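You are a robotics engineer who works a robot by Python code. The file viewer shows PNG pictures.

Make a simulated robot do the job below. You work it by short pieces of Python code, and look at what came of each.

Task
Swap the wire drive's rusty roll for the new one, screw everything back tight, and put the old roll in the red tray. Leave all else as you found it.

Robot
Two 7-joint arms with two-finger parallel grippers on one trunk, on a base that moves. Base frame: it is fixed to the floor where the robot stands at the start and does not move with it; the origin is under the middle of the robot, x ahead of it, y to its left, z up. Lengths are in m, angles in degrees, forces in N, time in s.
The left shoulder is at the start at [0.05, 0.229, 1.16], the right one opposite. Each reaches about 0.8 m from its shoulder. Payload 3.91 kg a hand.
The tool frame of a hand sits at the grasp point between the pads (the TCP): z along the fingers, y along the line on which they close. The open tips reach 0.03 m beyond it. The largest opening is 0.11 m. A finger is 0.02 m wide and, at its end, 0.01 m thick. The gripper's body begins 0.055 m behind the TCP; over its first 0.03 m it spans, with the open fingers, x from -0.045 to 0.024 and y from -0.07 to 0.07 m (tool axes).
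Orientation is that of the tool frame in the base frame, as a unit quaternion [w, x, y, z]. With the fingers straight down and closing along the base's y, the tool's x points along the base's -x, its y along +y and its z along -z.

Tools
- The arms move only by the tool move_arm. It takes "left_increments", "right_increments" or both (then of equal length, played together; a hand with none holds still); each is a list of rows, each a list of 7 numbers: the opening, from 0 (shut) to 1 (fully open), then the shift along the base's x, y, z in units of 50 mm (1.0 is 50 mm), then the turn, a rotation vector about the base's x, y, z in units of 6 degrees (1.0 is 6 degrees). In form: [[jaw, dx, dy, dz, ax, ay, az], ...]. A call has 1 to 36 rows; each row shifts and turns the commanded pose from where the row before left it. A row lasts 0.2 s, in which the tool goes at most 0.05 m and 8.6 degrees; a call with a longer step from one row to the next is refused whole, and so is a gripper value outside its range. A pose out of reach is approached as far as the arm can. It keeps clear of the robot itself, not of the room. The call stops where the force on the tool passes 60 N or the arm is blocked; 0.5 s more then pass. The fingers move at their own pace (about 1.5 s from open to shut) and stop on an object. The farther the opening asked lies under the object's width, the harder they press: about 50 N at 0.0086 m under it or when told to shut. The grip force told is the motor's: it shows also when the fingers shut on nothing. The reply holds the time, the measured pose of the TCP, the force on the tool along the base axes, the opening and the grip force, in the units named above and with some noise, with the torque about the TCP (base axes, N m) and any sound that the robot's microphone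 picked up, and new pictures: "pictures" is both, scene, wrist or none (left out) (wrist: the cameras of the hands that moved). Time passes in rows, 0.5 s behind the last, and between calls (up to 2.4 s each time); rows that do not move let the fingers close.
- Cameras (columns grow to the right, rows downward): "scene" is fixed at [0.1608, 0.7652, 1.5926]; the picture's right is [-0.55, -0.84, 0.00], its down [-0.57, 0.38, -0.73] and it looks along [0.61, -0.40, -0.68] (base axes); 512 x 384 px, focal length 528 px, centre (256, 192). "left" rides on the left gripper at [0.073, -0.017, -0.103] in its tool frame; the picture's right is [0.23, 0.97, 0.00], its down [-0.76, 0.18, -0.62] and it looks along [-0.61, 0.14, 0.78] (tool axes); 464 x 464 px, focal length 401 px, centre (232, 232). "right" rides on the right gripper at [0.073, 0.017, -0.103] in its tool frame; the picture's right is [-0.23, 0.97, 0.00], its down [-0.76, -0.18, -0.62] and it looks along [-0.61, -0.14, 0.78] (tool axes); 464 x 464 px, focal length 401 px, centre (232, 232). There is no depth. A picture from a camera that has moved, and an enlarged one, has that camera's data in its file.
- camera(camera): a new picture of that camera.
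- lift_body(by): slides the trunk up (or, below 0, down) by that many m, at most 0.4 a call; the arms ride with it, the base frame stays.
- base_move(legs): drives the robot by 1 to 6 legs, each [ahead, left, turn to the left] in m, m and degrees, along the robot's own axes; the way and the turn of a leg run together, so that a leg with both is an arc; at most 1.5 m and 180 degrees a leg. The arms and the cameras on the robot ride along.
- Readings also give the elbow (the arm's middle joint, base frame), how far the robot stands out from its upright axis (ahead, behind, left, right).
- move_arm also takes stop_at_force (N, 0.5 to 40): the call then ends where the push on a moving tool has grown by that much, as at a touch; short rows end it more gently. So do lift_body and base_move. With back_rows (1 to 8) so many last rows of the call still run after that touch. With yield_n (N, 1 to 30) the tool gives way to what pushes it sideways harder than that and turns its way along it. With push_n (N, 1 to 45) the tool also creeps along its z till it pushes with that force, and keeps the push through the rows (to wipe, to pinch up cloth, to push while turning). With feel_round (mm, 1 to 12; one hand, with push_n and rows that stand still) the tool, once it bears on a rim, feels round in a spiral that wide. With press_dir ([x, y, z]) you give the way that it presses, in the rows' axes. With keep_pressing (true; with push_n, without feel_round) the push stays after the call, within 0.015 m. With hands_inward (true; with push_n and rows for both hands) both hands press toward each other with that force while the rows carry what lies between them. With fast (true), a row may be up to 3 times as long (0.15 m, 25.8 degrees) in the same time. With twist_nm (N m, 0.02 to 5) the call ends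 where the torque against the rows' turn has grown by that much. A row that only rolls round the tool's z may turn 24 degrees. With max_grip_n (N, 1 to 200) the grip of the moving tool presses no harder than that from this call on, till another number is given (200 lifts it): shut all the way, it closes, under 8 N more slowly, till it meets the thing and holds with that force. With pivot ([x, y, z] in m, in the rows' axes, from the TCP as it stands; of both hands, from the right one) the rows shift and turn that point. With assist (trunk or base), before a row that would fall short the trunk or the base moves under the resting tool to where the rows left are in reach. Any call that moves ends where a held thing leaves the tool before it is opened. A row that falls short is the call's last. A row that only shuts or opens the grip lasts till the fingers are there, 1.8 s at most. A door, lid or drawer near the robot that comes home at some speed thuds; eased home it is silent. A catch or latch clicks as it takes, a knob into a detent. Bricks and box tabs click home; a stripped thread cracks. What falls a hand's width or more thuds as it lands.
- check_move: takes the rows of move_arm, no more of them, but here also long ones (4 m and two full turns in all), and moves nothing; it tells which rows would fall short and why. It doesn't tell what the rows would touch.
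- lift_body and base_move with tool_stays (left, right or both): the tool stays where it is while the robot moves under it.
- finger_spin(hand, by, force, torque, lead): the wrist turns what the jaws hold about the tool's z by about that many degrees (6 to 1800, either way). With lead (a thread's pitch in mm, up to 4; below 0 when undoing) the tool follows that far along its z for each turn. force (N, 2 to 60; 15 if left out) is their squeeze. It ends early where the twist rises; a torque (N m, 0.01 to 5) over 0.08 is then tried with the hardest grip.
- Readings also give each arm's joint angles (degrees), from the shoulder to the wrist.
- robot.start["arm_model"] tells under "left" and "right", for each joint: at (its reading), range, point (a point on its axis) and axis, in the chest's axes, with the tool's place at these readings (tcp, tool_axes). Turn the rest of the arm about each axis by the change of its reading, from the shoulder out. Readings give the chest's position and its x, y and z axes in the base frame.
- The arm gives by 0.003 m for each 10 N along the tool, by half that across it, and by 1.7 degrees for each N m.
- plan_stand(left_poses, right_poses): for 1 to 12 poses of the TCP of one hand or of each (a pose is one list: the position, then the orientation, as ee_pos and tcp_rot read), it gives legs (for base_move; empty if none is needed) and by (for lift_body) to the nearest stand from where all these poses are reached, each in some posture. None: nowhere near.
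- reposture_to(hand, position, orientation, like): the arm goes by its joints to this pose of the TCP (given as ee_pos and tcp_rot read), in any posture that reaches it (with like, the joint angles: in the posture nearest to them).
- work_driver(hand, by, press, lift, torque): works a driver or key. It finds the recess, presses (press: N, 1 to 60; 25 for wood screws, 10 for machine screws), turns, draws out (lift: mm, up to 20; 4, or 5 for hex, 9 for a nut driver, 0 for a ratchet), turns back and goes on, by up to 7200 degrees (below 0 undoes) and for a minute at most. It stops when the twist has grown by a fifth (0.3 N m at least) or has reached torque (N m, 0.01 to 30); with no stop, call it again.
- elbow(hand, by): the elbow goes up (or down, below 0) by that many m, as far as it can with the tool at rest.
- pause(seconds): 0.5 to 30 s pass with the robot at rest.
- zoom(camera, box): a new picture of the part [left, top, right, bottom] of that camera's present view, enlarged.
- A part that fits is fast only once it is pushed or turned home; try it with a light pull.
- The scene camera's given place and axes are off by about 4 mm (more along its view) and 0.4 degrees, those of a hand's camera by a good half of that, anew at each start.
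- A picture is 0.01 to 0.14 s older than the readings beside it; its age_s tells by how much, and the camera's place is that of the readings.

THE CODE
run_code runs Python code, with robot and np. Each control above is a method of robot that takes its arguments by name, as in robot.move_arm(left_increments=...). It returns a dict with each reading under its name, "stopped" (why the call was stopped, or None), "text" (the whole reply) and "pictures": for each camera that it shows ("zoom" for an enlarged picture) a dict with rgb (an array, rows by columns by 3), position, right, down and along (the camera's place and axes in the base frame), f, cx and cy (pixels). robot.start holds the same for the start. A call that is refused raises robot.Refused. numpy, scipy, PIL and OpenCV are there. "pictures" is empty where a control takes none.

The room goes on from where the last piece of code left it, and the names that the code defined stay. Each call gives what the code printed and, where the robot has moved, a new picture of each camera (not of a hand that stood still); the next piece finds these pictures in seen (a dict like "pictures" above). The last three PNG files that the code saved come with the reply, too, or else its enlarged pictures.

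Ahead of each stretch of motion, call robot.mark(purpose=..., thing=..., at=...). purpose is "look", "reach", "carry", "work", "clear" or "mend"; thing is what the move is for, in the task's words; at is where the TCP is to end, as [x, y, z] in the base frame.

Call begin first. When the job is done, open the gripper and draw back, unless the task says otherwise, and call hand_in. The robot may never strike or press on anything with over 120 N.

Request:
begin()

```text
The code runs in /workdir/runs/start0.
time: 0.0
left_ee_pos: [0.3176, 0.3718, 1.1675]
left_tcp_rot: [-0.001, 0.0, 1.0, 0.0]
left_ft_force: [0.6, 0.1, -0.5]
left_wrist_torque: [-0.03, -0.01, -0.02]
left_finger_gap: 0.1099
left_grasp_force: 0.1
left_joint angles: [7.5, 118.0, 14.6, 115.0, 125.0, -96.8, 28.9]
left_elbow: [0.0502, 0.499, 1.3108]
right_ee_pos: [0.3468, 0.0603, 1.1575]
right_tcp_rot: [0.0, 0.0, 1.0, 0.0]
right_ft_force: [0.3, -0.3, 0.5]
right_wrist_torque: [0.01, 0.03, 0.02]
right_finger_gap: 0.1102
right_grasp_force: 0.0
right_joint angles: [106.7, 3.1, -73.0, 91.4, -72.1, 106.7, -86.5]
right_elbow: [0.3457, -0.2256, 1.254]
trunk travel left (down, up): [-0.38, 0.123]
robot x, y, heading: [0.0022, -0.0, 0.2]
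stands out: [0.41, 0.295, 0.573, 0.295]
chest position: [-0.0, -0.0011, 1.1599]
chest axes: [[1.0, 0.0, 0.0], [0.0, 1.0, 0.0], [0.0, 0.0, 1.0]]
at 0 s; pictures: scene, right, left
```

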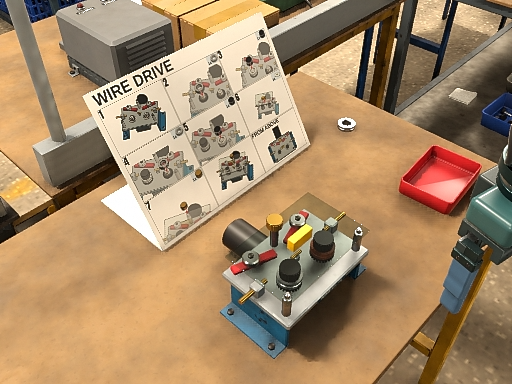

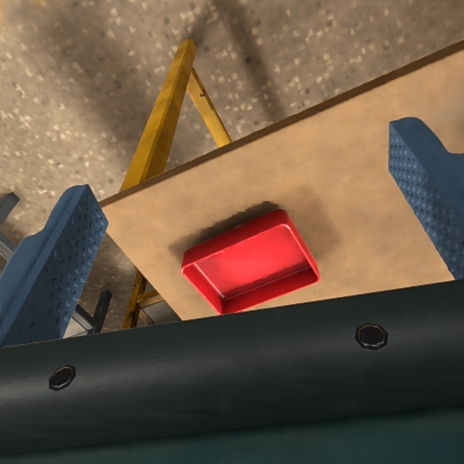

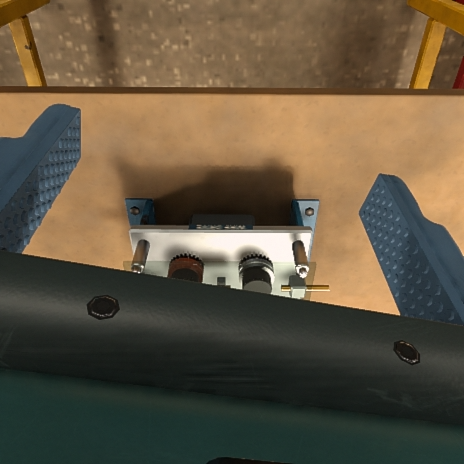

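```python
from PIL import Image
import pickle
def sv(p,name,s=1):
    im=Image.fromarray(np.asarray(p['rgb']).astype('uint8'))
    if s!=1: im=im.resize((int(im.width*s),int(im.height*s)),Image.LANCZOS)
    im.save(name)
z=robot.zoom(camera='scene',box=[70,0,326,256]); print(z.keys(), z['pictures']['zoom']['rgb'].shape, z['text'])
sv(z['pictures']['zoom'],'a.png')
z=robot.zoom(camera='scene',box=[210,185,385,360]); sv(z['pictures']['zoom'],'b.png')
print({k:v for k,v in z['pictures']['zoom'].items() if k!='rgb'})
print(robot.start['arm_model'])
```

```text
dict_keys(['stopped', 'text', '1.50 times; it has an f, cx and cy of its own', 'pictures']) (384, 512, 3) 1.50 times; it has an f, cx and cy of its own
{'position': array([0.1608, 0.7652, 1.5926]), 'right': array([-0.5491, -0.8357,  0.    ]), 'down': array([-0.5724,  0.3761, -0.7286]), 'along': array([ 0.609 , -0.4001, -0.6849]), 'f': 1157.5, 'cx': 164.9, 'cy': 15.4, 'age_s': 0.115}
{'left': {'at': [7.5, 118.04, 14.6, 114.98, 124.96, -96.75, 28.91], 'range': [[-66.0, 170.0], [-23.0, 147.0], [-147.0, 147.0], [2.0, 144.0], [-164.0, 164.0], [-115.0, 115.0], [-172.0, 172.0]], 'point': [[0.05, 0.1646, 0.0], [0.05, 0.229, 0.0], [0.0443, 0.3111, 0.0433], [0.0496, 0.5002, 0.1514], [0.1398, 0.4691, 0.1741], [0.3171, 0.3712, 0.1981], [0.3171, 0.3712, 0.1431]], 'axis': [[0.0, -1.0, 0.0], [0.9914, 0.0, 0.1306], [0.0614, -0.8826, -0.4661], [0.3614, 0.4549, -0.8139], [-0.8693, 0.4801, -0.1177], [-0.4835, -0.8754, 0.0], [-0.0001, 0.0, 1.0]], 'slides': [False, False, False, False, False, False, False], 'tcp': [0.3171, 0.3712, 0.0081], 'tool_axes': [[-1.0, -0.0001, -0.0001], [-0.0001, 1.0, 0.0], [0.0001, 0.0, -1.0]]}, 'right': {'at': [106.74, 3.05, -73.0, 91.38, -72.09, 106.71, -86.49], 'range': [[-66.0, 170.0], [-23.0, 147.0], [-147.0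, 147.0], [2.0, 144.0], [-164.0, 164.0], [-115.0, 115.0], [-172.0, 172.0]], 'point': [[0.05, -0.1646, 0.0], [0.05, -0.229, 0.0], [0.1389, -0.234, 0.0268], [0.3457, -0.2264, 0.0951], [0.3592, -0.1352, 0.1286], [0.3473, 0.0598, 0.1873], [0.3473, 0.0598, 0.1323]], 'axis': [[0.0, -1.0, 0.0], [0.2881, 0.0, -0.9576], [0.9562, -0.0533, 0.2877], [-0.2904, -0.2919, 0.9113], [-0.0585, 0.956, 0.2876], [-0.9981, -0.061, -0.0001], [0.0001, 0.0001, -1.0]], 'slides': [False, False, False, False, False, False, False], 'tcp': [0.3473, 0.0598, -0.0027], 'tool_axes': [[-1.0, 0.0002, -0.0001], [0.0002, 1.0, 0.0001], [0.0001, 0.0001, -1.0]]}}
at 0 s; pictures: a.png, b.png
```

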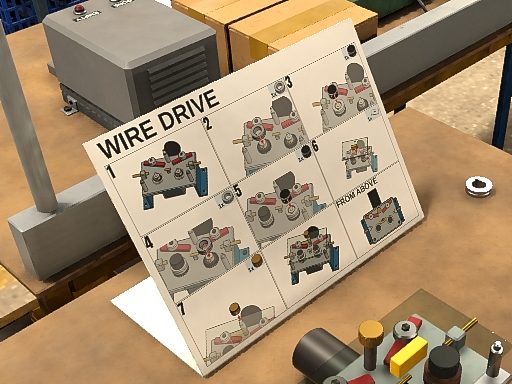

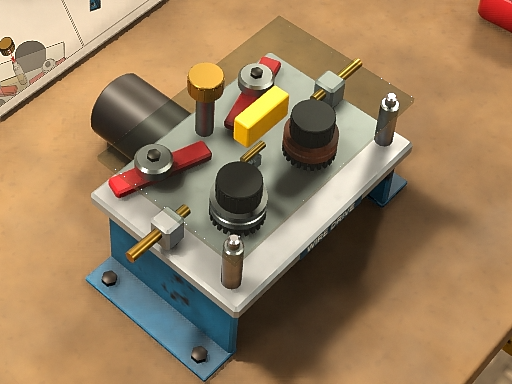

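```python
import cv2
def zm(cam,box,name=None,s=1):
    p=robot.zoom(camera=cam,box=box)['pictures']['zoom']
    if name: sv(p,name,s)
    return p
# mosaic of the card at 6x
S=6
big=np.zeros((384*S,512*S,3),np.uint8)
def mos(x0,y0,x1,y1,cam='scene',W=512,H=384):
    w,h=W/S,H/S
    out=np.zeros((int((y1-y0)*S),int((x1-x0)*S),3),np.uint8)
    for yy in np.arange(y0,y1,60):
        for xx in np.arange(x0,x1,80):
            xa=min(xx,W-84); ya=min(yy,H-63)
            p=zm(cam,[int(xa),int(ya),int(xa+84),int(ya+63)])
            im=cv2.resize(np.asarray(p['rgb']).astype('uint8'),(84*S,63*S),interpolation=cv2.INTER_CUBIC)
            big[int(ya*S):int(ya*S)+63*S,int(xa*S):int(xa*S)+84*S]=im
mos(80,0,400,360)
Image.fromarray(big).save('big.png')
src=np.float32([[83,96],[260,13],[311,146],[164,250]])*S
dst=np.float32([[0,0],[1500,0],[1500,1150],[0,1150]])
M=cv2.getPerspectiveTransform(src,dst)
card=cv2.warpPerspective(big,M,(1500,1150),flags=cv2.INTER_CUBIC)
Image.fromarray(big[185*S:360*S,210*S:385*S]).save('drive.png')
Image.fromarray(card).save('card.png')
```

```text
at 0 s; pictures: drive.png, card.png
```

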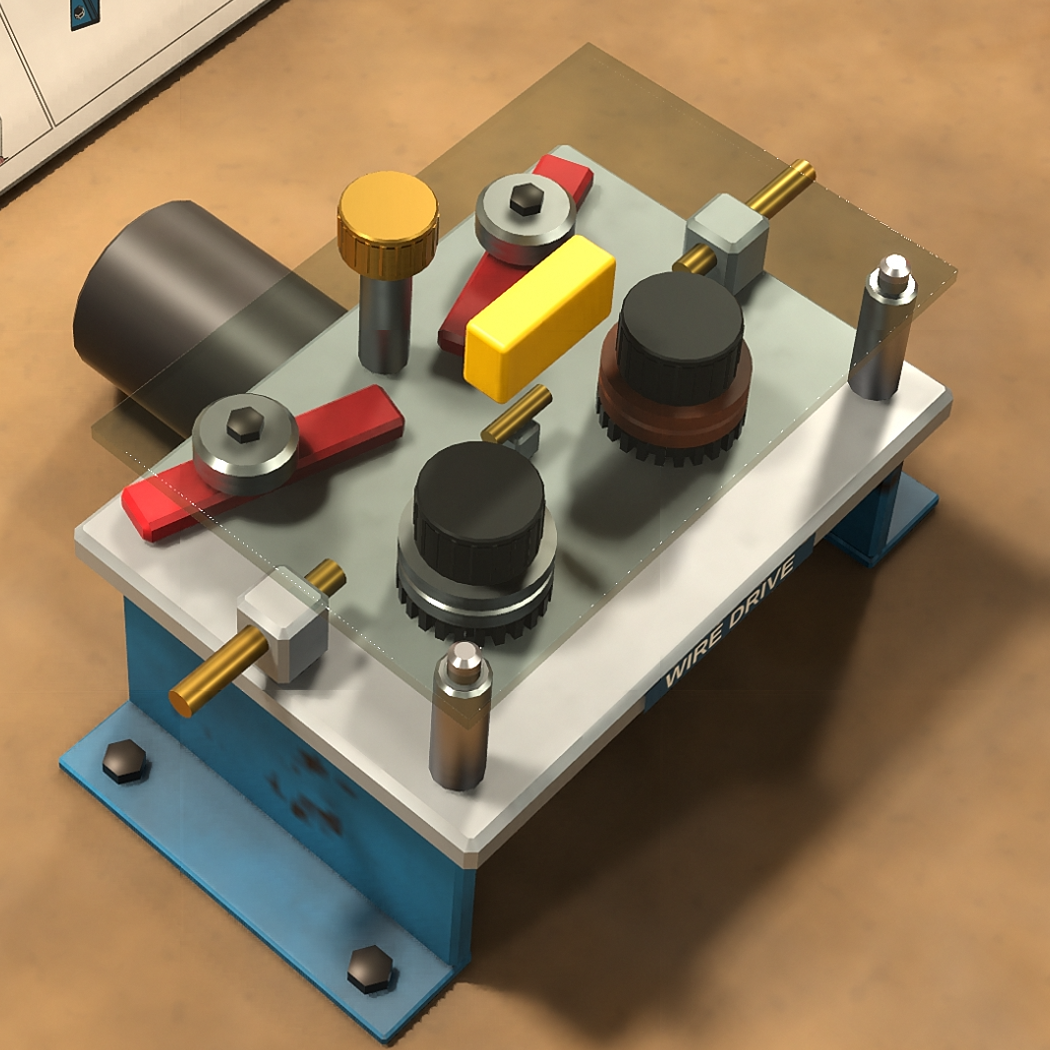

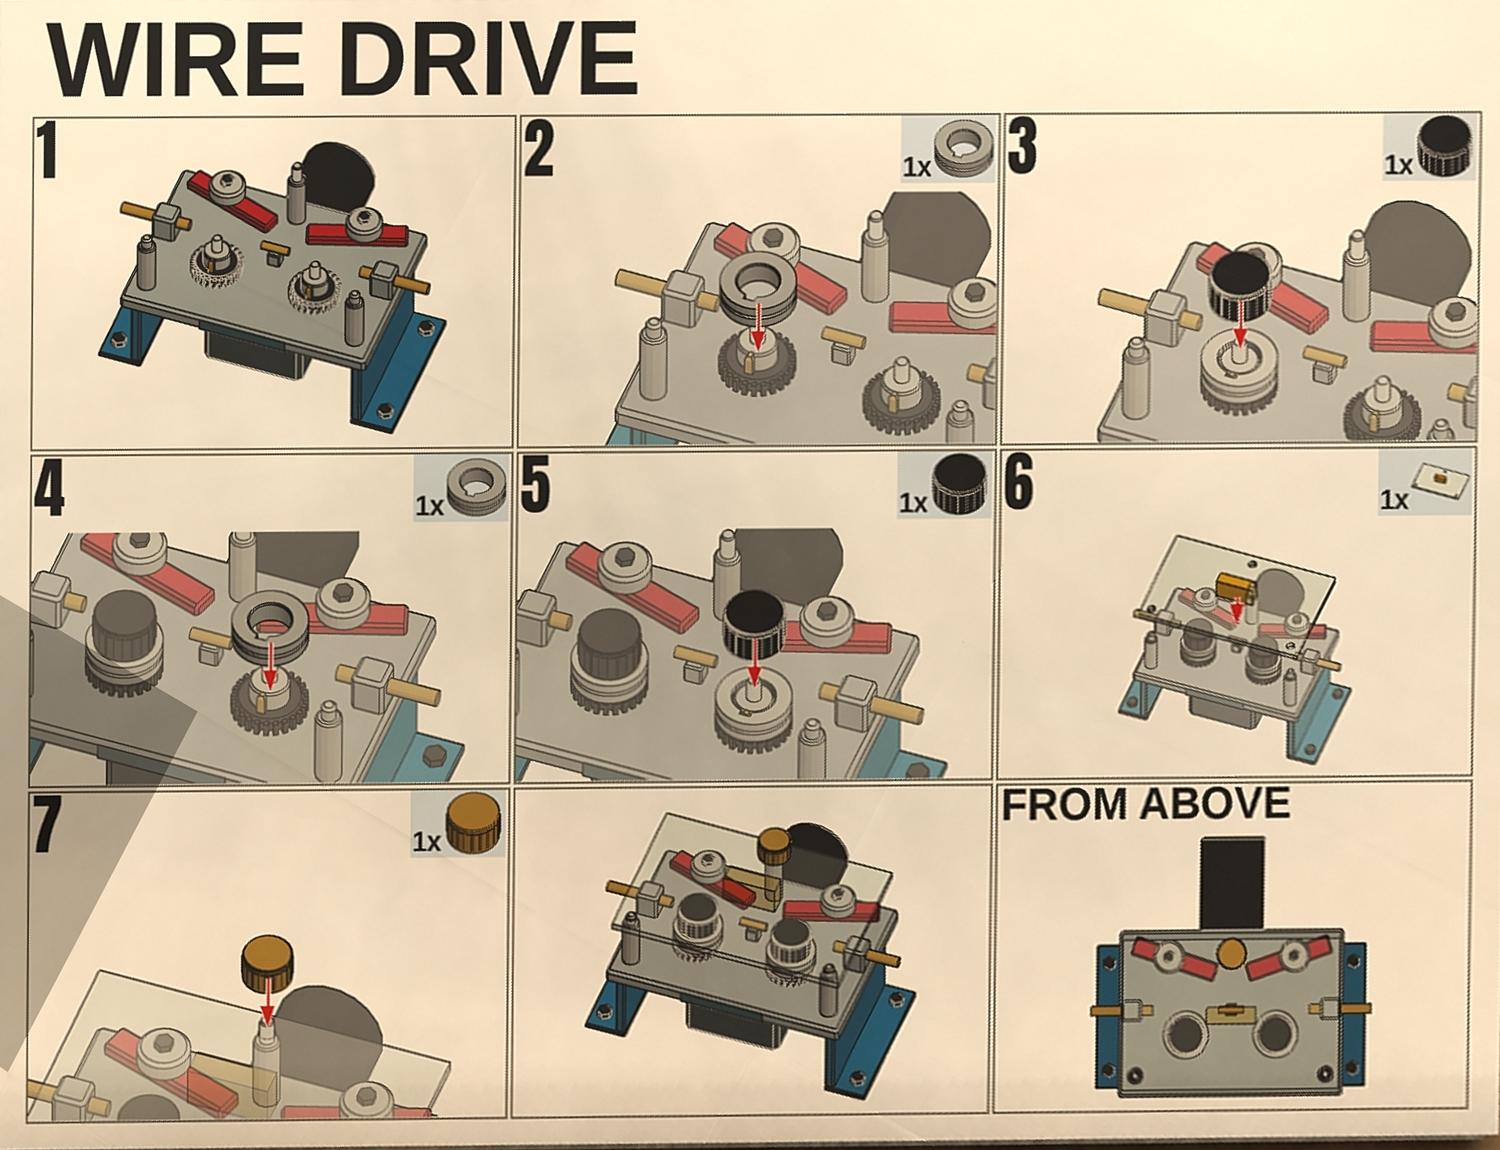

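```python
P0={c:robot.camera(camera=c)['pictures'][c] for c in ['scene','left','right']}
for c in P0: print(c,{k:v for k,v in P0[c].items() if k!='rgb'})
zr=zm('scene',[326,109,366,139],'a.png',2)
zl=zm('left',[115,150,335,370],'b.png',2.4)
zt=zm('scene',[385,130,505,220],'c.png',2)
```

```text
scene {'position': array([0.1608, 0.7652, 1.5926]), 'right': array([-0.5491, -0.8357,  0.    ]), 'down': array([-0.5724,  0.3761, -0.7286]), 'along': array([ 0.609 , -0.4001, -0.6849]), 'f': 527.5, 'cx': 256.0, 'cy': 192.0, 'age_s': 0.115}
left {'position': array([0.2435, 0.3548, 1.2716]), 'right': array([-0.2256,  0.9742, -0.0014]), 'down': array([0.7612, 0.1771, 0.6239]), 'along': array([ 0.6081,  0.1397, -0.7815]), 'f': 401.1, 'cx': 232.0, 'cy': 232.0, 'age_s': 0.104}
right {'position': array([0.2748, 0.0774, 1.2607]), 'right': array([2.283e-01, 9.736e-01, 6.000e-04]), 'down': array([ 0.7605, -0.1786,  0.6243]), 'along': array([ 0.6079, -0.1421, -0.7812]), 'f': 401.1, 'cx': 232.0, 'cy': 232.0, 'age_s': 0.108}
at 0 s; pictures: a.png, b.png, c.png
```

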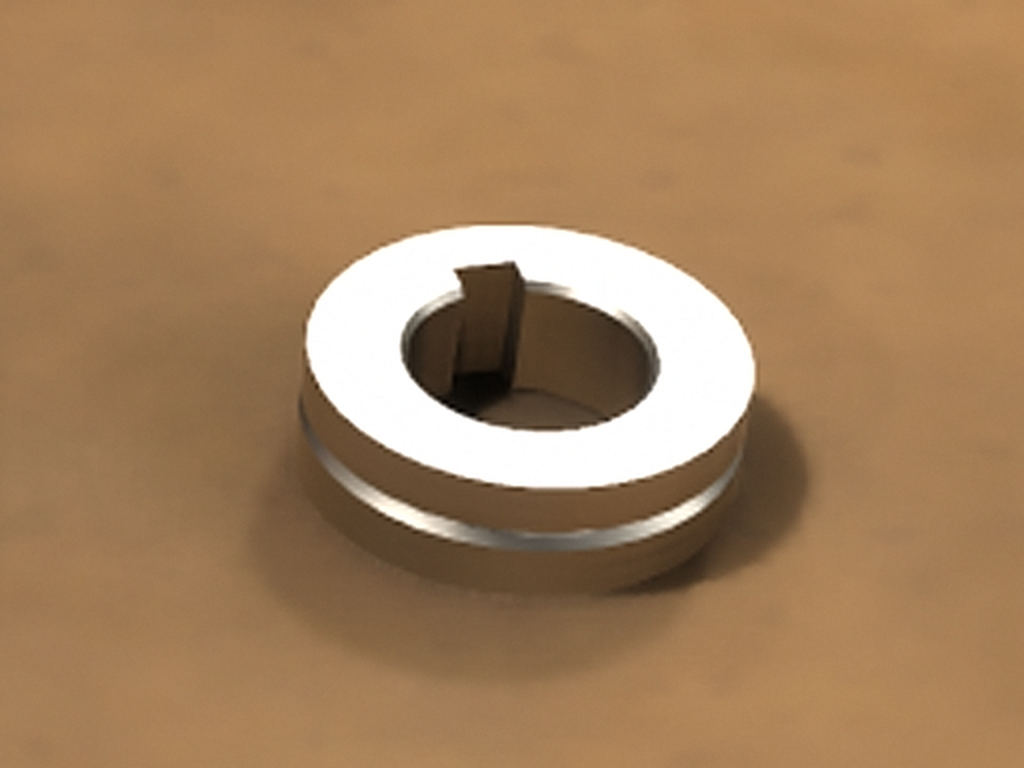

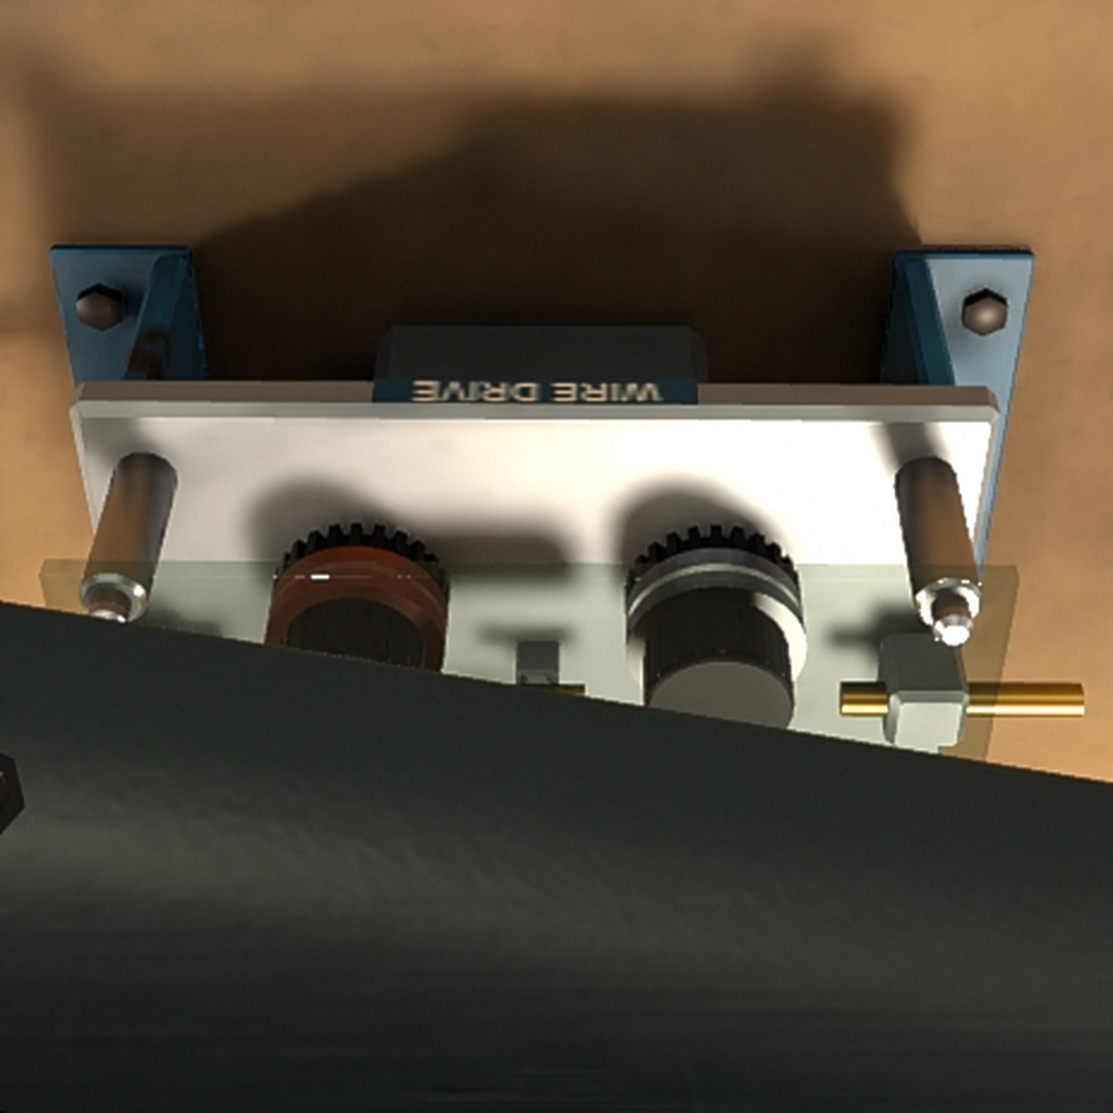

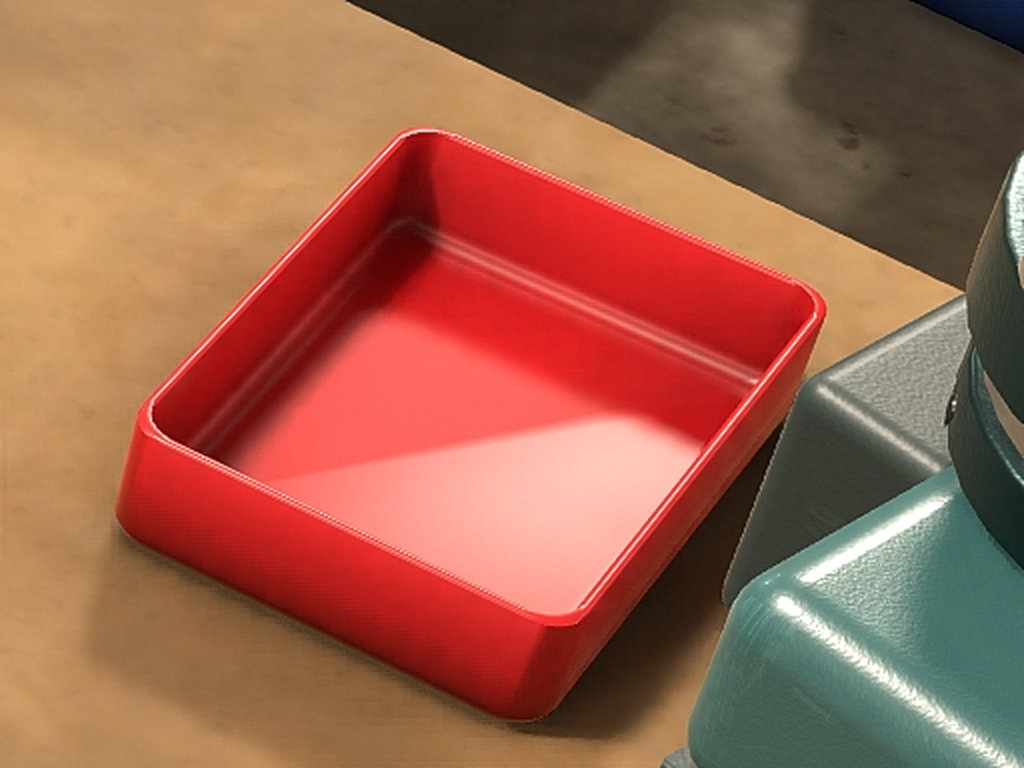

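```python
def ray(p,u,v):
    d=np.array(p['along'])+np.array(p['right'])*(u-p['cx'])/p['f']+np.array(p['down'])*(v-p['cy'])/p['f']
    return np.array(p['position']),d/np.linalg.norm(d)
def tri(*rs):
    A=np.zeros((3,3));b=np.zeros(3)
    for o,d in rs:
        M=np.eye(3)-np.outer(d,d);A+=M;b+=M@o
    x=np.linalg.solve(A,b)
    return x,[round(float(np.linalg.norm(np.cross(x-o,d))),4) for o,d in rs]
def onz(r,z):
    o,d=r;return o+d*(z-o[2])/d[2]
def proj(p,X):
    d=np.asarray(X)-np.array(p['position']);a=d@np.array(p['along'])
    return np.stack([p['cx']+p['f']*(d@np.array(p['right']))/a,p['cy']+p['f']*(d@np.array(p['down']))/a],-1)
np.set_printoptions(precision=4,suppress=True)
sc=P0['scene']
D=lambda u,v:ray(sc,210+u/6,185+v/6)
L=lambda u,v:ray(zl,u/2.4,v/2.4)
print({k:v for k,v in zl.items() if k!='rgb'})
for n,a,b in [('pinL top',(464,652),(955,634)),('bolt L near',(370,965),(985,315)),('foot corner',(386,1042),(1033,252)),('brass end L',(180,704),(1084,699)),('cover cornerL',(476,727),(1018,568)),('cover cornerR',(958,270),(41,562)),('plate cornerL',(470,852),(997,408)),('plate cornerR',(951,397),(72,404)),('footR inner',(872,566),(190,247))]:
    print(n,*tri(D(*a),L(*b)))
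T=lambda u,v:ray(zt,u/2,v/2)
R=lambda u,v:ray(P0['right'],u,v)
for n,a,b in [('near-left',(565,622),(290,222)),('far-left',(145,415),(319,277)),('far-right',(415,130),(219,314)),('near-right',(822,298),(182,268))]:
    print(n,*tri(T(*a),R(*b)))
```

```text
{'position': array([0.2435, 0.3548, 1.2716]), 'right': array([-0.2256,  0.9742, -0.0014]), 'down': array([0.7612, 0.1771, 0.6239]), 'along': array([ 0.6081,  0.1397, -0.7815]), 'f': 845.9, 'cx': 246.8, 'cy': 172.9, 'age_s': 0.104}
pinL top [0.5034 0.4879 0.9859] [0.0, 0.0]
bolt L near [0.5028 0.512  0.8718] [0.0, 0.0]
foot corner [0.4857 0.5189 0.8665] [0.0003, 0.0003]
brass end L [0.5474 0.5389 0.9523] [0.0003, 0.0003]
cover cornerL [0.4874 0.4958 0.9816] [0.0, 0.0]
cover cornerR [0.5302 0.3099 0.9831] [0.0021, 0.0021]
plate cornerL [0.4839 0.4976 0.9357] [0.0002, 0.0002]
plate cornerR [0.5258 0.3074 0.9375] [0.0004, 0.0004]
footR inner [0.5283 0.3218 0.8707] [0.0007, 0.0007]
near-left [0.5472 0.079  0.9093] [0.0016, 0.0016]
far-left [0.6486 0.1021 0.903 ] [0.0001, 0.0001]
far-right [ 0.6958 -0.0395  0.8954] [0.0011, 0.0011]
near-right [ 0.5899 -0.0586  0.9064] [0.001, 0.001]
at 0 s; pictures: none, as the robot has not moved
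```

```python
z1=zm('scene',[255,205,319,253],'a.png',2.5)
z2=zm('scene',[296,220,376,280],'b.png',2.5)
z3=zm('scene',[256,252,346,320],'c.png',2.5)
for n,a,z in [('post back base',(384,356),0.938),('postL base',(458,768),0.938),('postR base',(874,382),.938),('pinR top',(895,263),.986),('pinL top',(464,652),.986),('brass top',(388,205),1.0),('brass top',(388,205),0.995),('cover far L',(91,433),.982),('cover far R',(589,42),.982),('cover near R',(958,270),.982),('cover near L',(476,727),.982),('handle bot',(500,404),.982),('handle bot2',(465,381),.982),('handle bot3',(612,310),.982),('black R top',(682,315),.975),('black L top',(480,491),.975)]:
    print(n,onz(D(*a),z))
print('new roll',onz(ray(zr,531/2,356/2),0.877),onz(ray(zr,306/2,345/2),0.877),onz(ray(zr,755/2,370/2),0.877),onz(ray(zr,485/2,266/2),0.877))
for a in [(83,96),(260,13),(311,146),(164,250),(102,202)]: print(a,onz(ray(sc,*a),0.865))
```

```text
post back base [0.622  0.4269 0.938 ]
postL base [0.5036 0.4872 0.938 ]
postR base [0.5414 0.3212 0.938 ]
pinR top [0.5414 0.3222 0.986 ]
pinL top [0.5033 0.4879 0.986 ]
brass top [0.6202 0.4286 1.    ]
brass top [0.6241 0.4258 0.995 ]
cover far L [0.6102 0.525  0.982 ]
cover far R [0.6553 0.3348 0.982 ]
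cover near R [0.533  0.3072 0.982 ]
cover near L [0.4872 0.496  0.982 ]
handle bot [0.5619 0.4344 0.982 ]
handle bot2 [0.5729 0.4373 0.982 ]
handle bot3 [0.5716 0.3915 0.982 ]
black R top [0.5648 0.373  0.975 ]
black L top [0.5466 0.4513 0.975 ]
new roll [0.8765 0.0452 0.877 ] [0.8889 0.061  0.877 ] [0.8638 0.0298 0.877 ] [0.8894 0.0396 0.877 ]
(83, 96) [1.3376 0.509  0.865 ]
(260, 13) [ 1.4892 -0.1227  0.865 ]
(311, 146) [0.8653 0.1563 0.865 ]
(164, 250) [0.7712 0.5626 0.865 ]
(102, 202) [0.9506 0.61   0.865 ]
at 0 s; pictures: a.png, b.png, c.png
```

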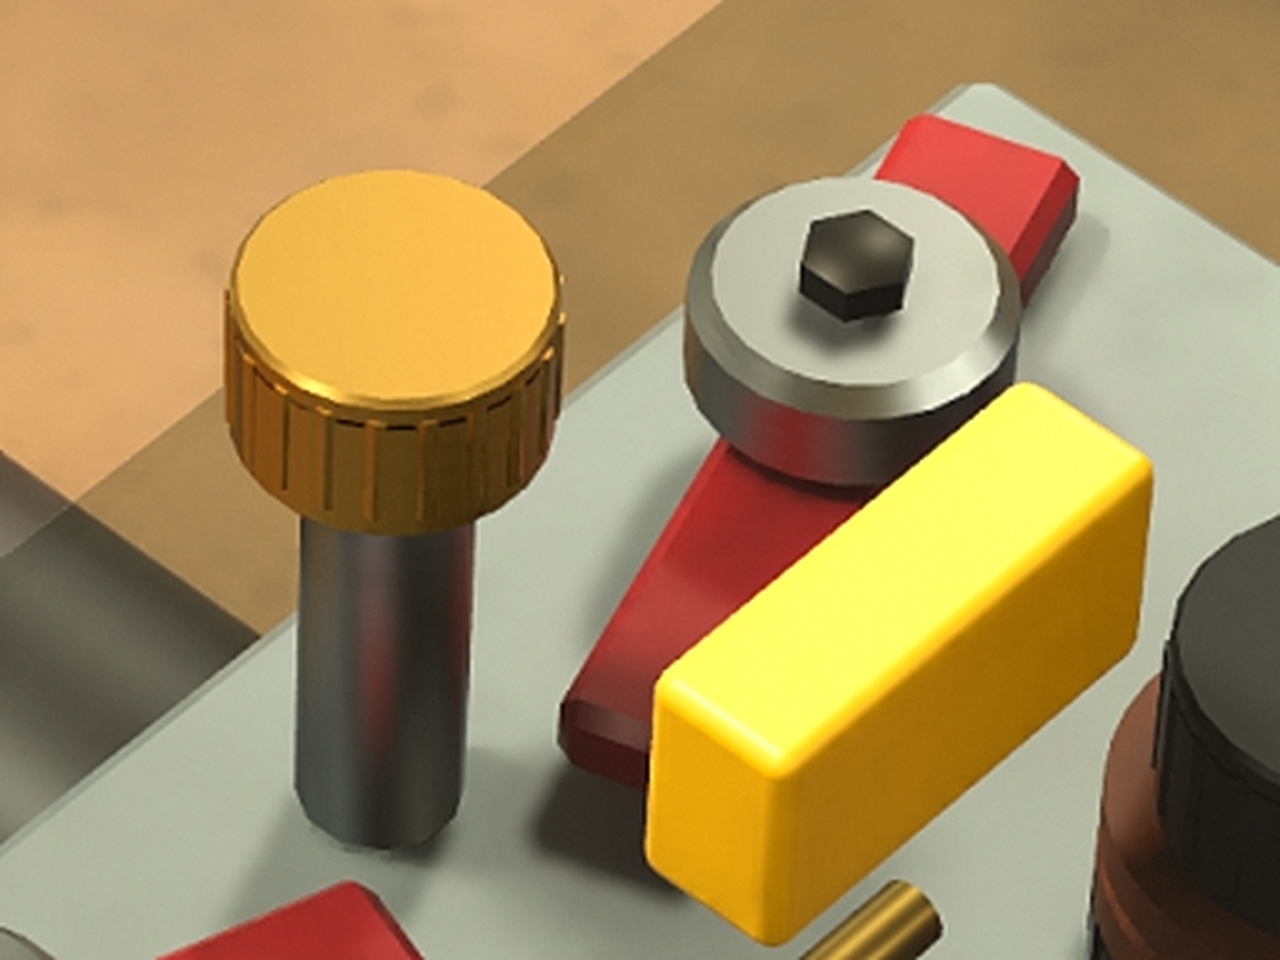

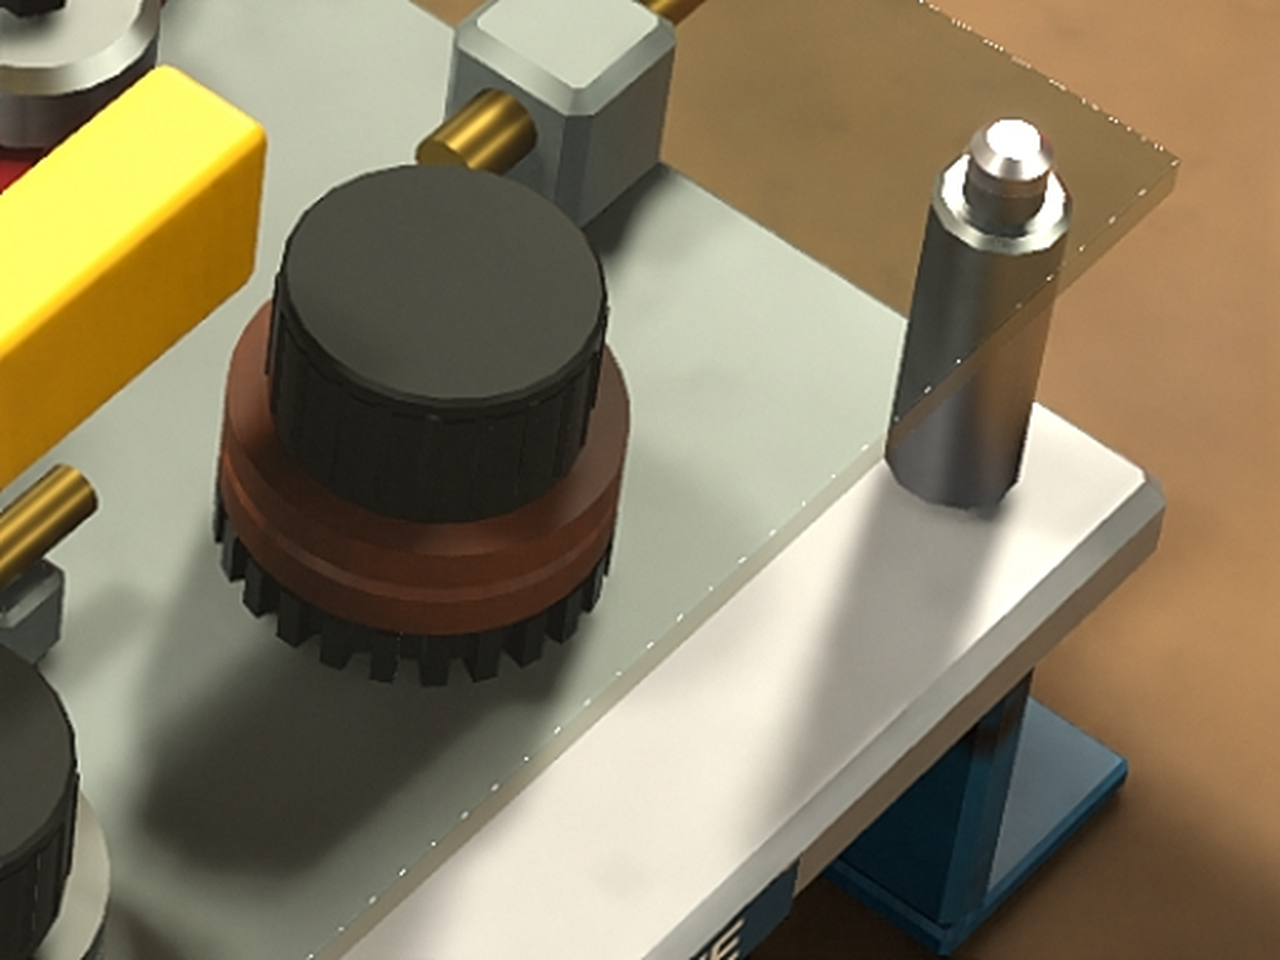

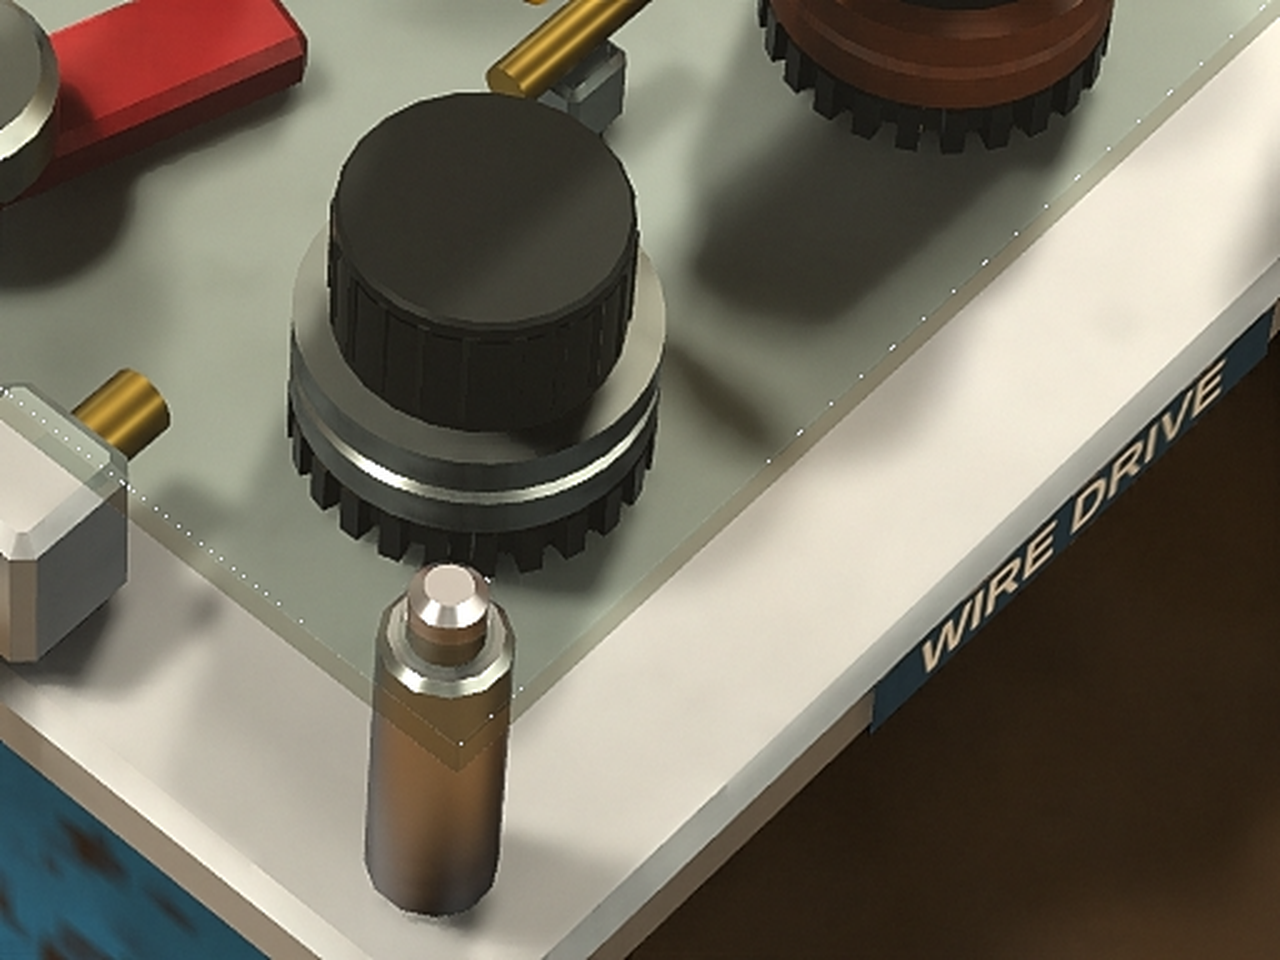

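```python
from scipy.spatial.transform import Rotation as Rot
TH=np.radians(12.8)
e1=np.array([np.cos(TH),np.sin(TH),0]);e2=np.array([-np.sin(TH),np.cos(TH),0]);ez=np.array([0,0,1.])
E=lambda X:np.array([X@e1,X@e2,X[2]])
W=lambda a,b,z:a*e1+b*e2+z*ez
Lf=lambda u,v:ray(P0['left'],u,v)
for a in [(5,91),(232,93),(455,95)]: print('edge',E(onz(Lf(*a),0.865)))
for a in [(103,206),(460,50),(180,318)]: print('edgeR',E(onz(R(*a),0.865)))
print('leg foot',E(onz(R(188,42),0)))
for a in [(372,383),(497,163),(0,383),(0,245),(300,72)]: print('edgeS',E(onz(ray(sc,*a),0.865)))
# finger tips in tool frame
def Rq(q): return Rot.from_quat([q[1],q[2],q[3],q[0]])
def qR(r): q=r.as_quat(); return [q[3],q[0],q[1],q[2]]
st=robot.start
Rl=Rq(st['left_tcp_rot']).as_matrix();pl=np.array(st['left_ee_pos'])
for a,y in [((80,110),-.055),((80,157),-.055),((380,174),.055),((360,211),.055)]:
    o,d=Lf(*a);o=Rl.T@(o-pl);d=Rl.T@d;print(o+d*(y-o[1])/d[1])
DOWN=Rot.from_quat([0,1,0,0])
def ori(yaw): return Rot.from_euler('z',yaw,degrees=True)*DOWN
def pose(p,yaw): return list(map(float,p))+list(map(float,qR(ori(yaw))))
lp=[pose([0.622,0.427,1.015],13),pose([0.572,0.415,1.015],-77),pose([0.565,0.373,0.99],13),pose(W(.64,.54,.9),-77)]
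rp=[pose([0.565,0.373,0.98],40),pose([0.8765,0.045,0.897],20),pose([0.62,0.02,0.91],20)]
print(robot.plan_stand(left_poses=lp,right_poses=rp)['text'])
print(list(st.keys()))
zm('left',[0,0,464,464],'a.png',2);zm('right',[0,0,464,464],'b.png',2);sv(sc,'c.png',2)
```

```text
edge [0.459 0.062 0.865]
edge [0.46   0.2921 0.865 ]
edge [0.4609 0.5192 0.865 ]
edgeR [ 0.4656 -0.2455  0.865 ]
edgeR [0.468  0.1608 0.865 ]
edgeR [ 0.6855 -0.2685  0.865 ]
leg foot [ 0.4966 -0.2307  0.    ]
edgeS [0.4604 0.328  0.865 ]
edgeS [ 0.5544 -0.2699  0.865 ]
edgeS [0.8501 0.703  0.865 ]
edgeS [1.1011 0.5771 0.865 ]
edgeS [ 1.1016 -0.2638  0.865 ]
[ 0.0121 -0.055   0.0261]
[-0.0057 -0.055   0.0258]
[0.011  0.055  0.0285]
[-0.0069  0.055   0.0288]
legs: [[0.225, 0.15, 0.0], [0.0, 0.0, 30.0]]
by: 0.1
['stopped', 'text', 'time', 'left_ee_pos', 'left_tcp_rot', 'left_ft_force', 'left_wrist_torque', 'left_finger_gap', 'left_grasp_force', 'left_joint angles', 'left_elbow', 'right_ee_pos', 'right_tcp_rot', 'right_ft_force', 'right_wrist_torque', 'right_finger_gap', 'right_grasp_force', 'right_joint angles', 'right_elbow', 'trunk travel left (down, up)', 'robot x, y, heading', 'stands out', 'chest position', 'chest axes', 'pictures', 'arm_model']
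at 0 s; pictures: scene, a.png, b.png, c.png
```

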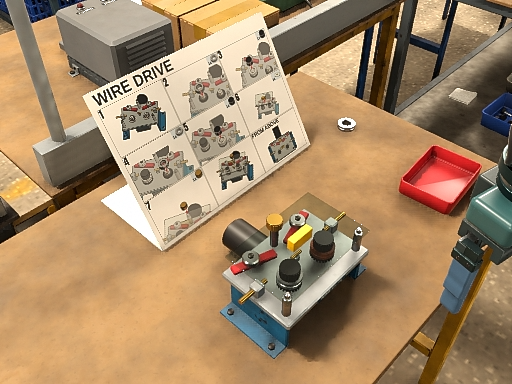

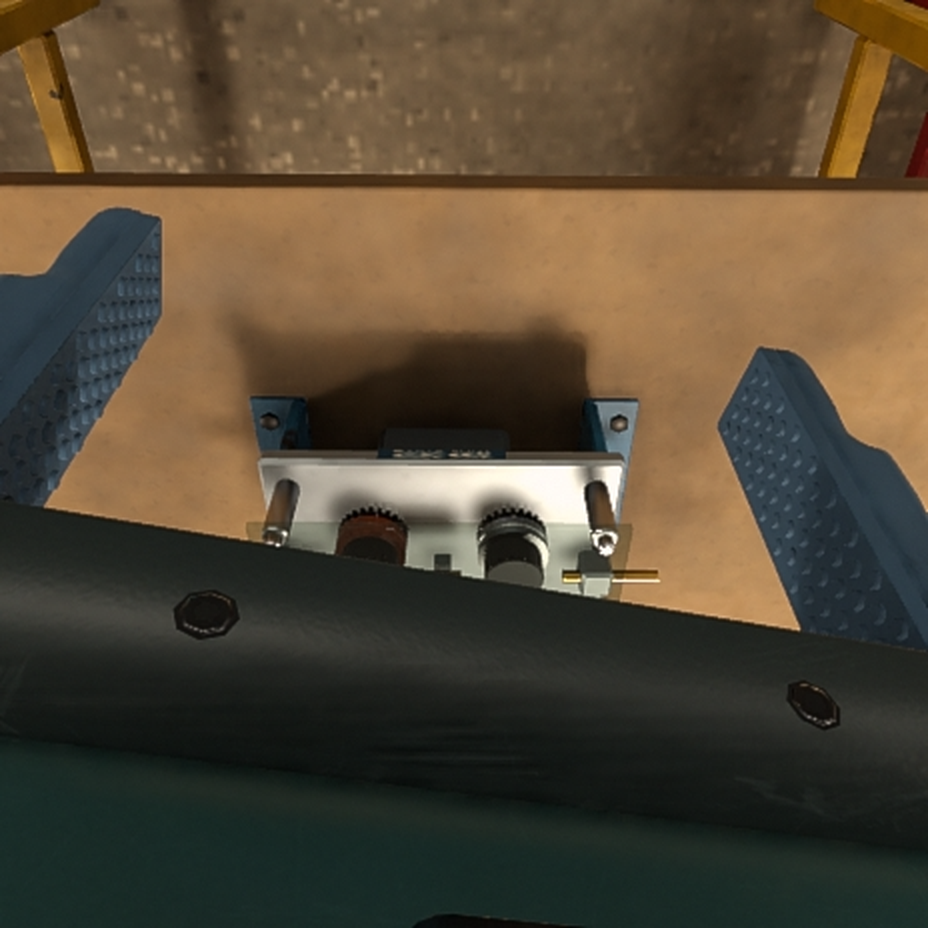

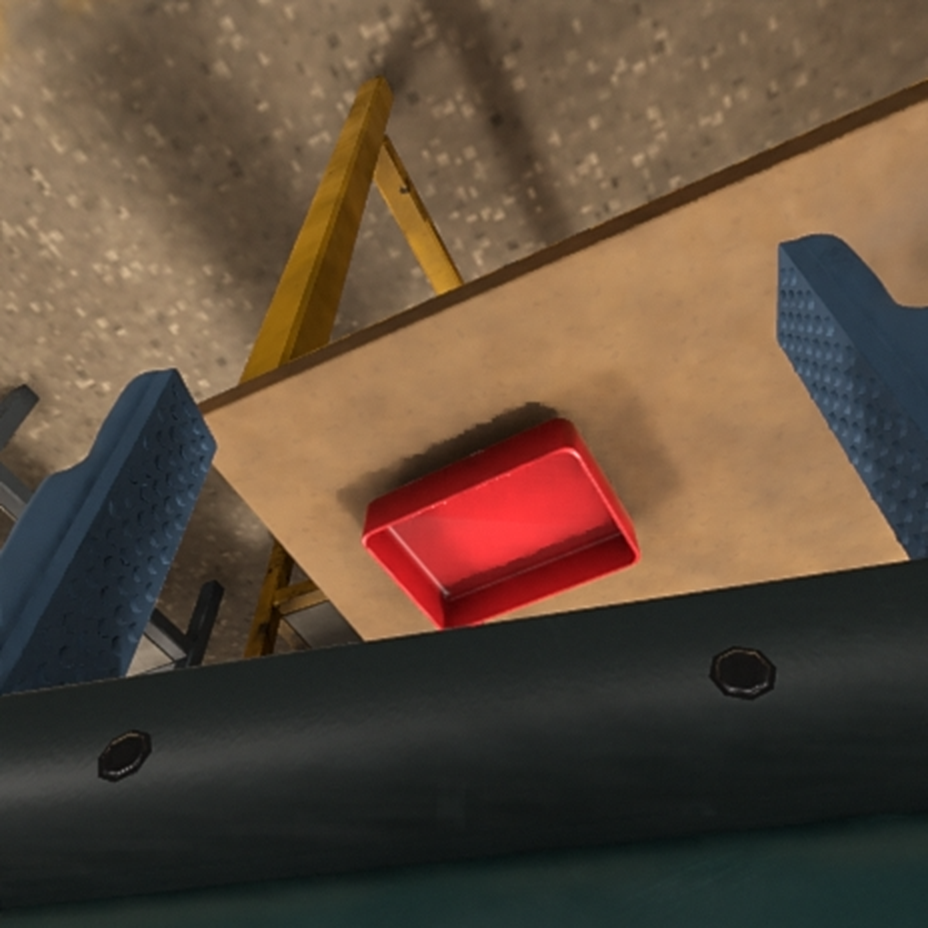

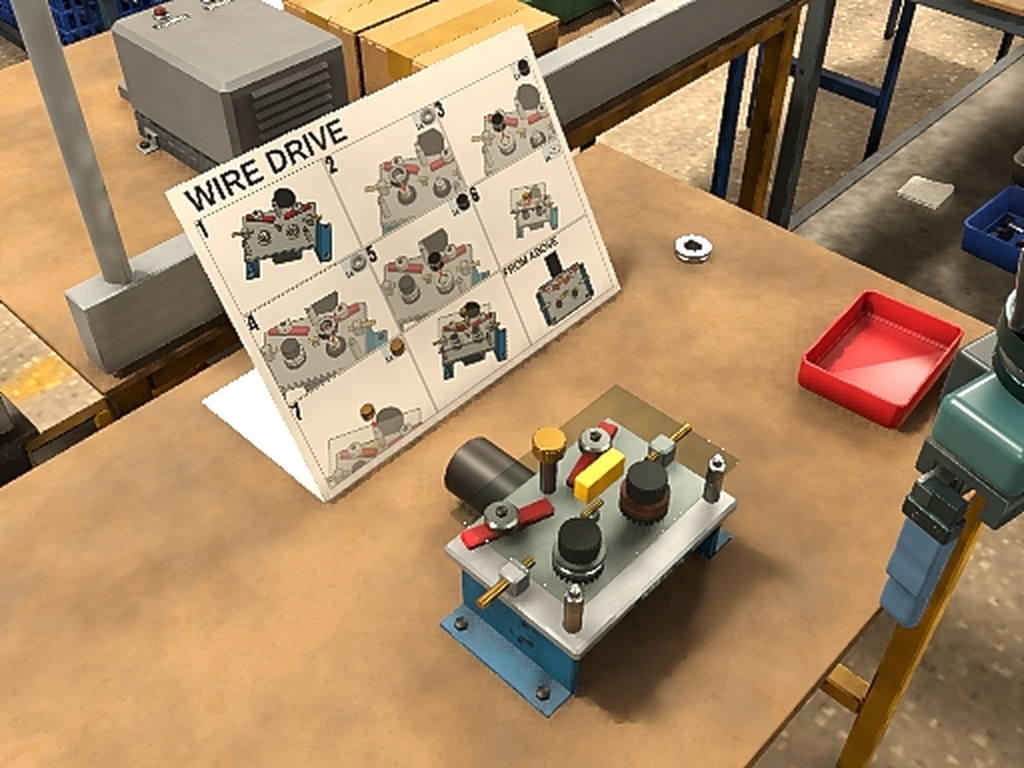

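```python
from scipy.optimize import least_squares
AM=robot.start['arm_model']
def fk(h,q):
    m=AM[h];Rr=np.eye(3);t=np.zeros(3);pts=[]
    for i in range(7):
        a=np.array(m['axis'][i]);a=a/np.linalg.norm(a);p=np.array(m['point'][i])
        pts.append(Rr@p+t)
        Ri=Rot.from_rotvec(a*np.radians(q[i]-m['at'][i])).as_matrix()
        t=Rr@(p-Ri@p)+t;Rr=Rr@Ri
    return Rr@np.array(m['tcp'])+t,Rr@np.array(m['tool_axes']).T,pts
def ik(h,p,yaw,stand,q0=None):
    x,y,hd,cz=stand;Rc=Rot.from_euler('z',hd,degrees=True).as_matrix();c=np.array([x,y,cz])
    pt=Rc.T@(np.array(p)-c);Rt=Rc.T@ori(yaw).as_matrix()
    rg=np.array(AM[h]['range']);mid=rg.mean(1);hw=(rg[:,1]-rg[:,0])/2
    q0=np.array(AM[h]['at']) if q0 is None else np.array(q0)
    def f(q):
        P,Rr,_=fk(h,q)
        return np.r_[(P-pt)*1000,Rot.from_matrix(Rr@Rt.T).as_rotvec()*200,((q-mid)/hw)**4*0.5]
    s=least_squares(f,q0,bounds=(rg[:,0],rg[:,1]),max_nfev=150)
    P,_,pts=fk(h,s.x)
    return s.x.round(0),round(float(np.linalg.norm(P-pt)),4),(Rc@pts[3]+c).round(3)
for (a,b,hd,cz) in [(0.2,0.07,30,1.24),(0.22,0.08,27,1.26)]:
    c=W(a,b,0);stand=(c[0],c[1],hd,cz);print(stand)
    for h,p,yaw in [('left',[0.622,0.427,1.015],13),('left',[0.572,0.415,1.015],-77),('left',[0.572,0.415,1.015],103),('left',[0.565,0.373,0.99],13),('left',W(.62,.55,.9),-77),('left',W(.76,.47,.9),13),('right',[0.565,0.373,0.98],40),('right',[0.565,0.373,1.06],40),('right',[0.8765,0.045,0.897],20),('right',[0.62,0.02,0.91],20)]:
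        print(h,np.round(p,3),yaw,*ik(h,p,yaw,stand))
```

```text
(np.float64(0.17952147602774995), np.float64(0.1125701543252829), 30, 1.24)
left [0.622 0.427 1.015] 13 [-66. 147.  56. 101. 106. -50.  42.] 0.0813 [0.248 0.595 1.339]
left [0.572 0.415 1.015] -77 [-66. 147.  56. 105. 104. -53. -43.] 0.057 [0.248 0.595 1.339]
left [0.572 0.415 1.015] 103 [-66. 147.  56. 105. 104. -53. 137.] 0.057 [0.248 0.595 1.339]
left [0.565 0.373 0.99 ] 13 [-66. 147.  54. 111. 101. -48.  53.] 0.0752 [0.247 0.595 1.339]
left [0.483 0.674 0.9  ] -77 [-66. 147.  18.  83. 130. -36. -89.] 0.0341 [0.242 0.602 1.33 ]
left [0.637 0.627 0.9  ] 13 [-66. 147.  32.  85. 118. -33.  15.] 0.1178 [0.244 0.599 1.332]
right [0.565 0.373 0.98 ] 40 [  88.    6. -101.   79.  -90.   79. -117.] 0.0 [0.613 0.082 1.227]
right [0.565 0.373 1.06 ] 40 [ 100.    7. -101.   81.  -79.   82. -117.] 0.0 [0.611 0.078 1.289]
right [0.876 0.045 0.897] 20 [  74.   43.  -91.   50.  -92.   73. -163.] 0.0 [ 0.636 -0.114  1.173]
right [0.62 0.02 0.91] 20 [  62.   73.  -88.  123. -111.   74. -117.] 0.0 [ 0.568 -0.263  1.188]
(np.float64(0.19680897813766654), np.float64(0.1267526178207279), 27, 1.26)
left [0.622 0.427 1.015] 13 [-66. 147.  52. 103. 105. -49.  46.] 0.0667 [0.29  0.606 1.358]
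left [0.572 0.415 1.015] -77 [-66. 147.  53. 108. 103. -52. -38.] 0.0448 [0.29  0.606 1.358]
left [0.572 0.415 1.015] 103 [-66. 147.  53. 108. 103. -52. 142.] 0.0448 [0.29  0.606 1.358]
left [0.565 0.373 0.99 ] 13 [-66. 147.  51. 114.  98. -46.  58.] 0.0657 [0.29  0.606 1.358]
left [0.483 0.674 0.9  ] -77 [-66. 147.  12.  87. 133. -31. -89.] 0.0247 [0.283 0.613 1.349]
left [0.637 0.627 0.9  ] 13 [-66. 147.  27.  87. 120. -31.  16.] 0.1026 [0.286 0.61  1.351]
right [0.565 0.373 0.98 ] 40 [  85.    4. -101.   81.  -93.   78. -115.] 0.0 [0.622 0.084 1.231]
right [0.565 0.373 1.06 ] 40 [  97.    4. -101.   84.  -82.   81. -115.] 0.0 [0.622 0.081 1.295]
right [0.876 0.045 0.897] 20 [  72.   41.  -91.   51.  -92.   71. -162.] 0.0 [ 0.64  -0.114  1.184]
right [0.62 0.02 0.91] 20 [  59.   70.  -89.  123. -115.   73. -117.] 0.0 [ 0.57  -0.26   1.197]
at 0 s; pictures: none, as the robot has not moved
```

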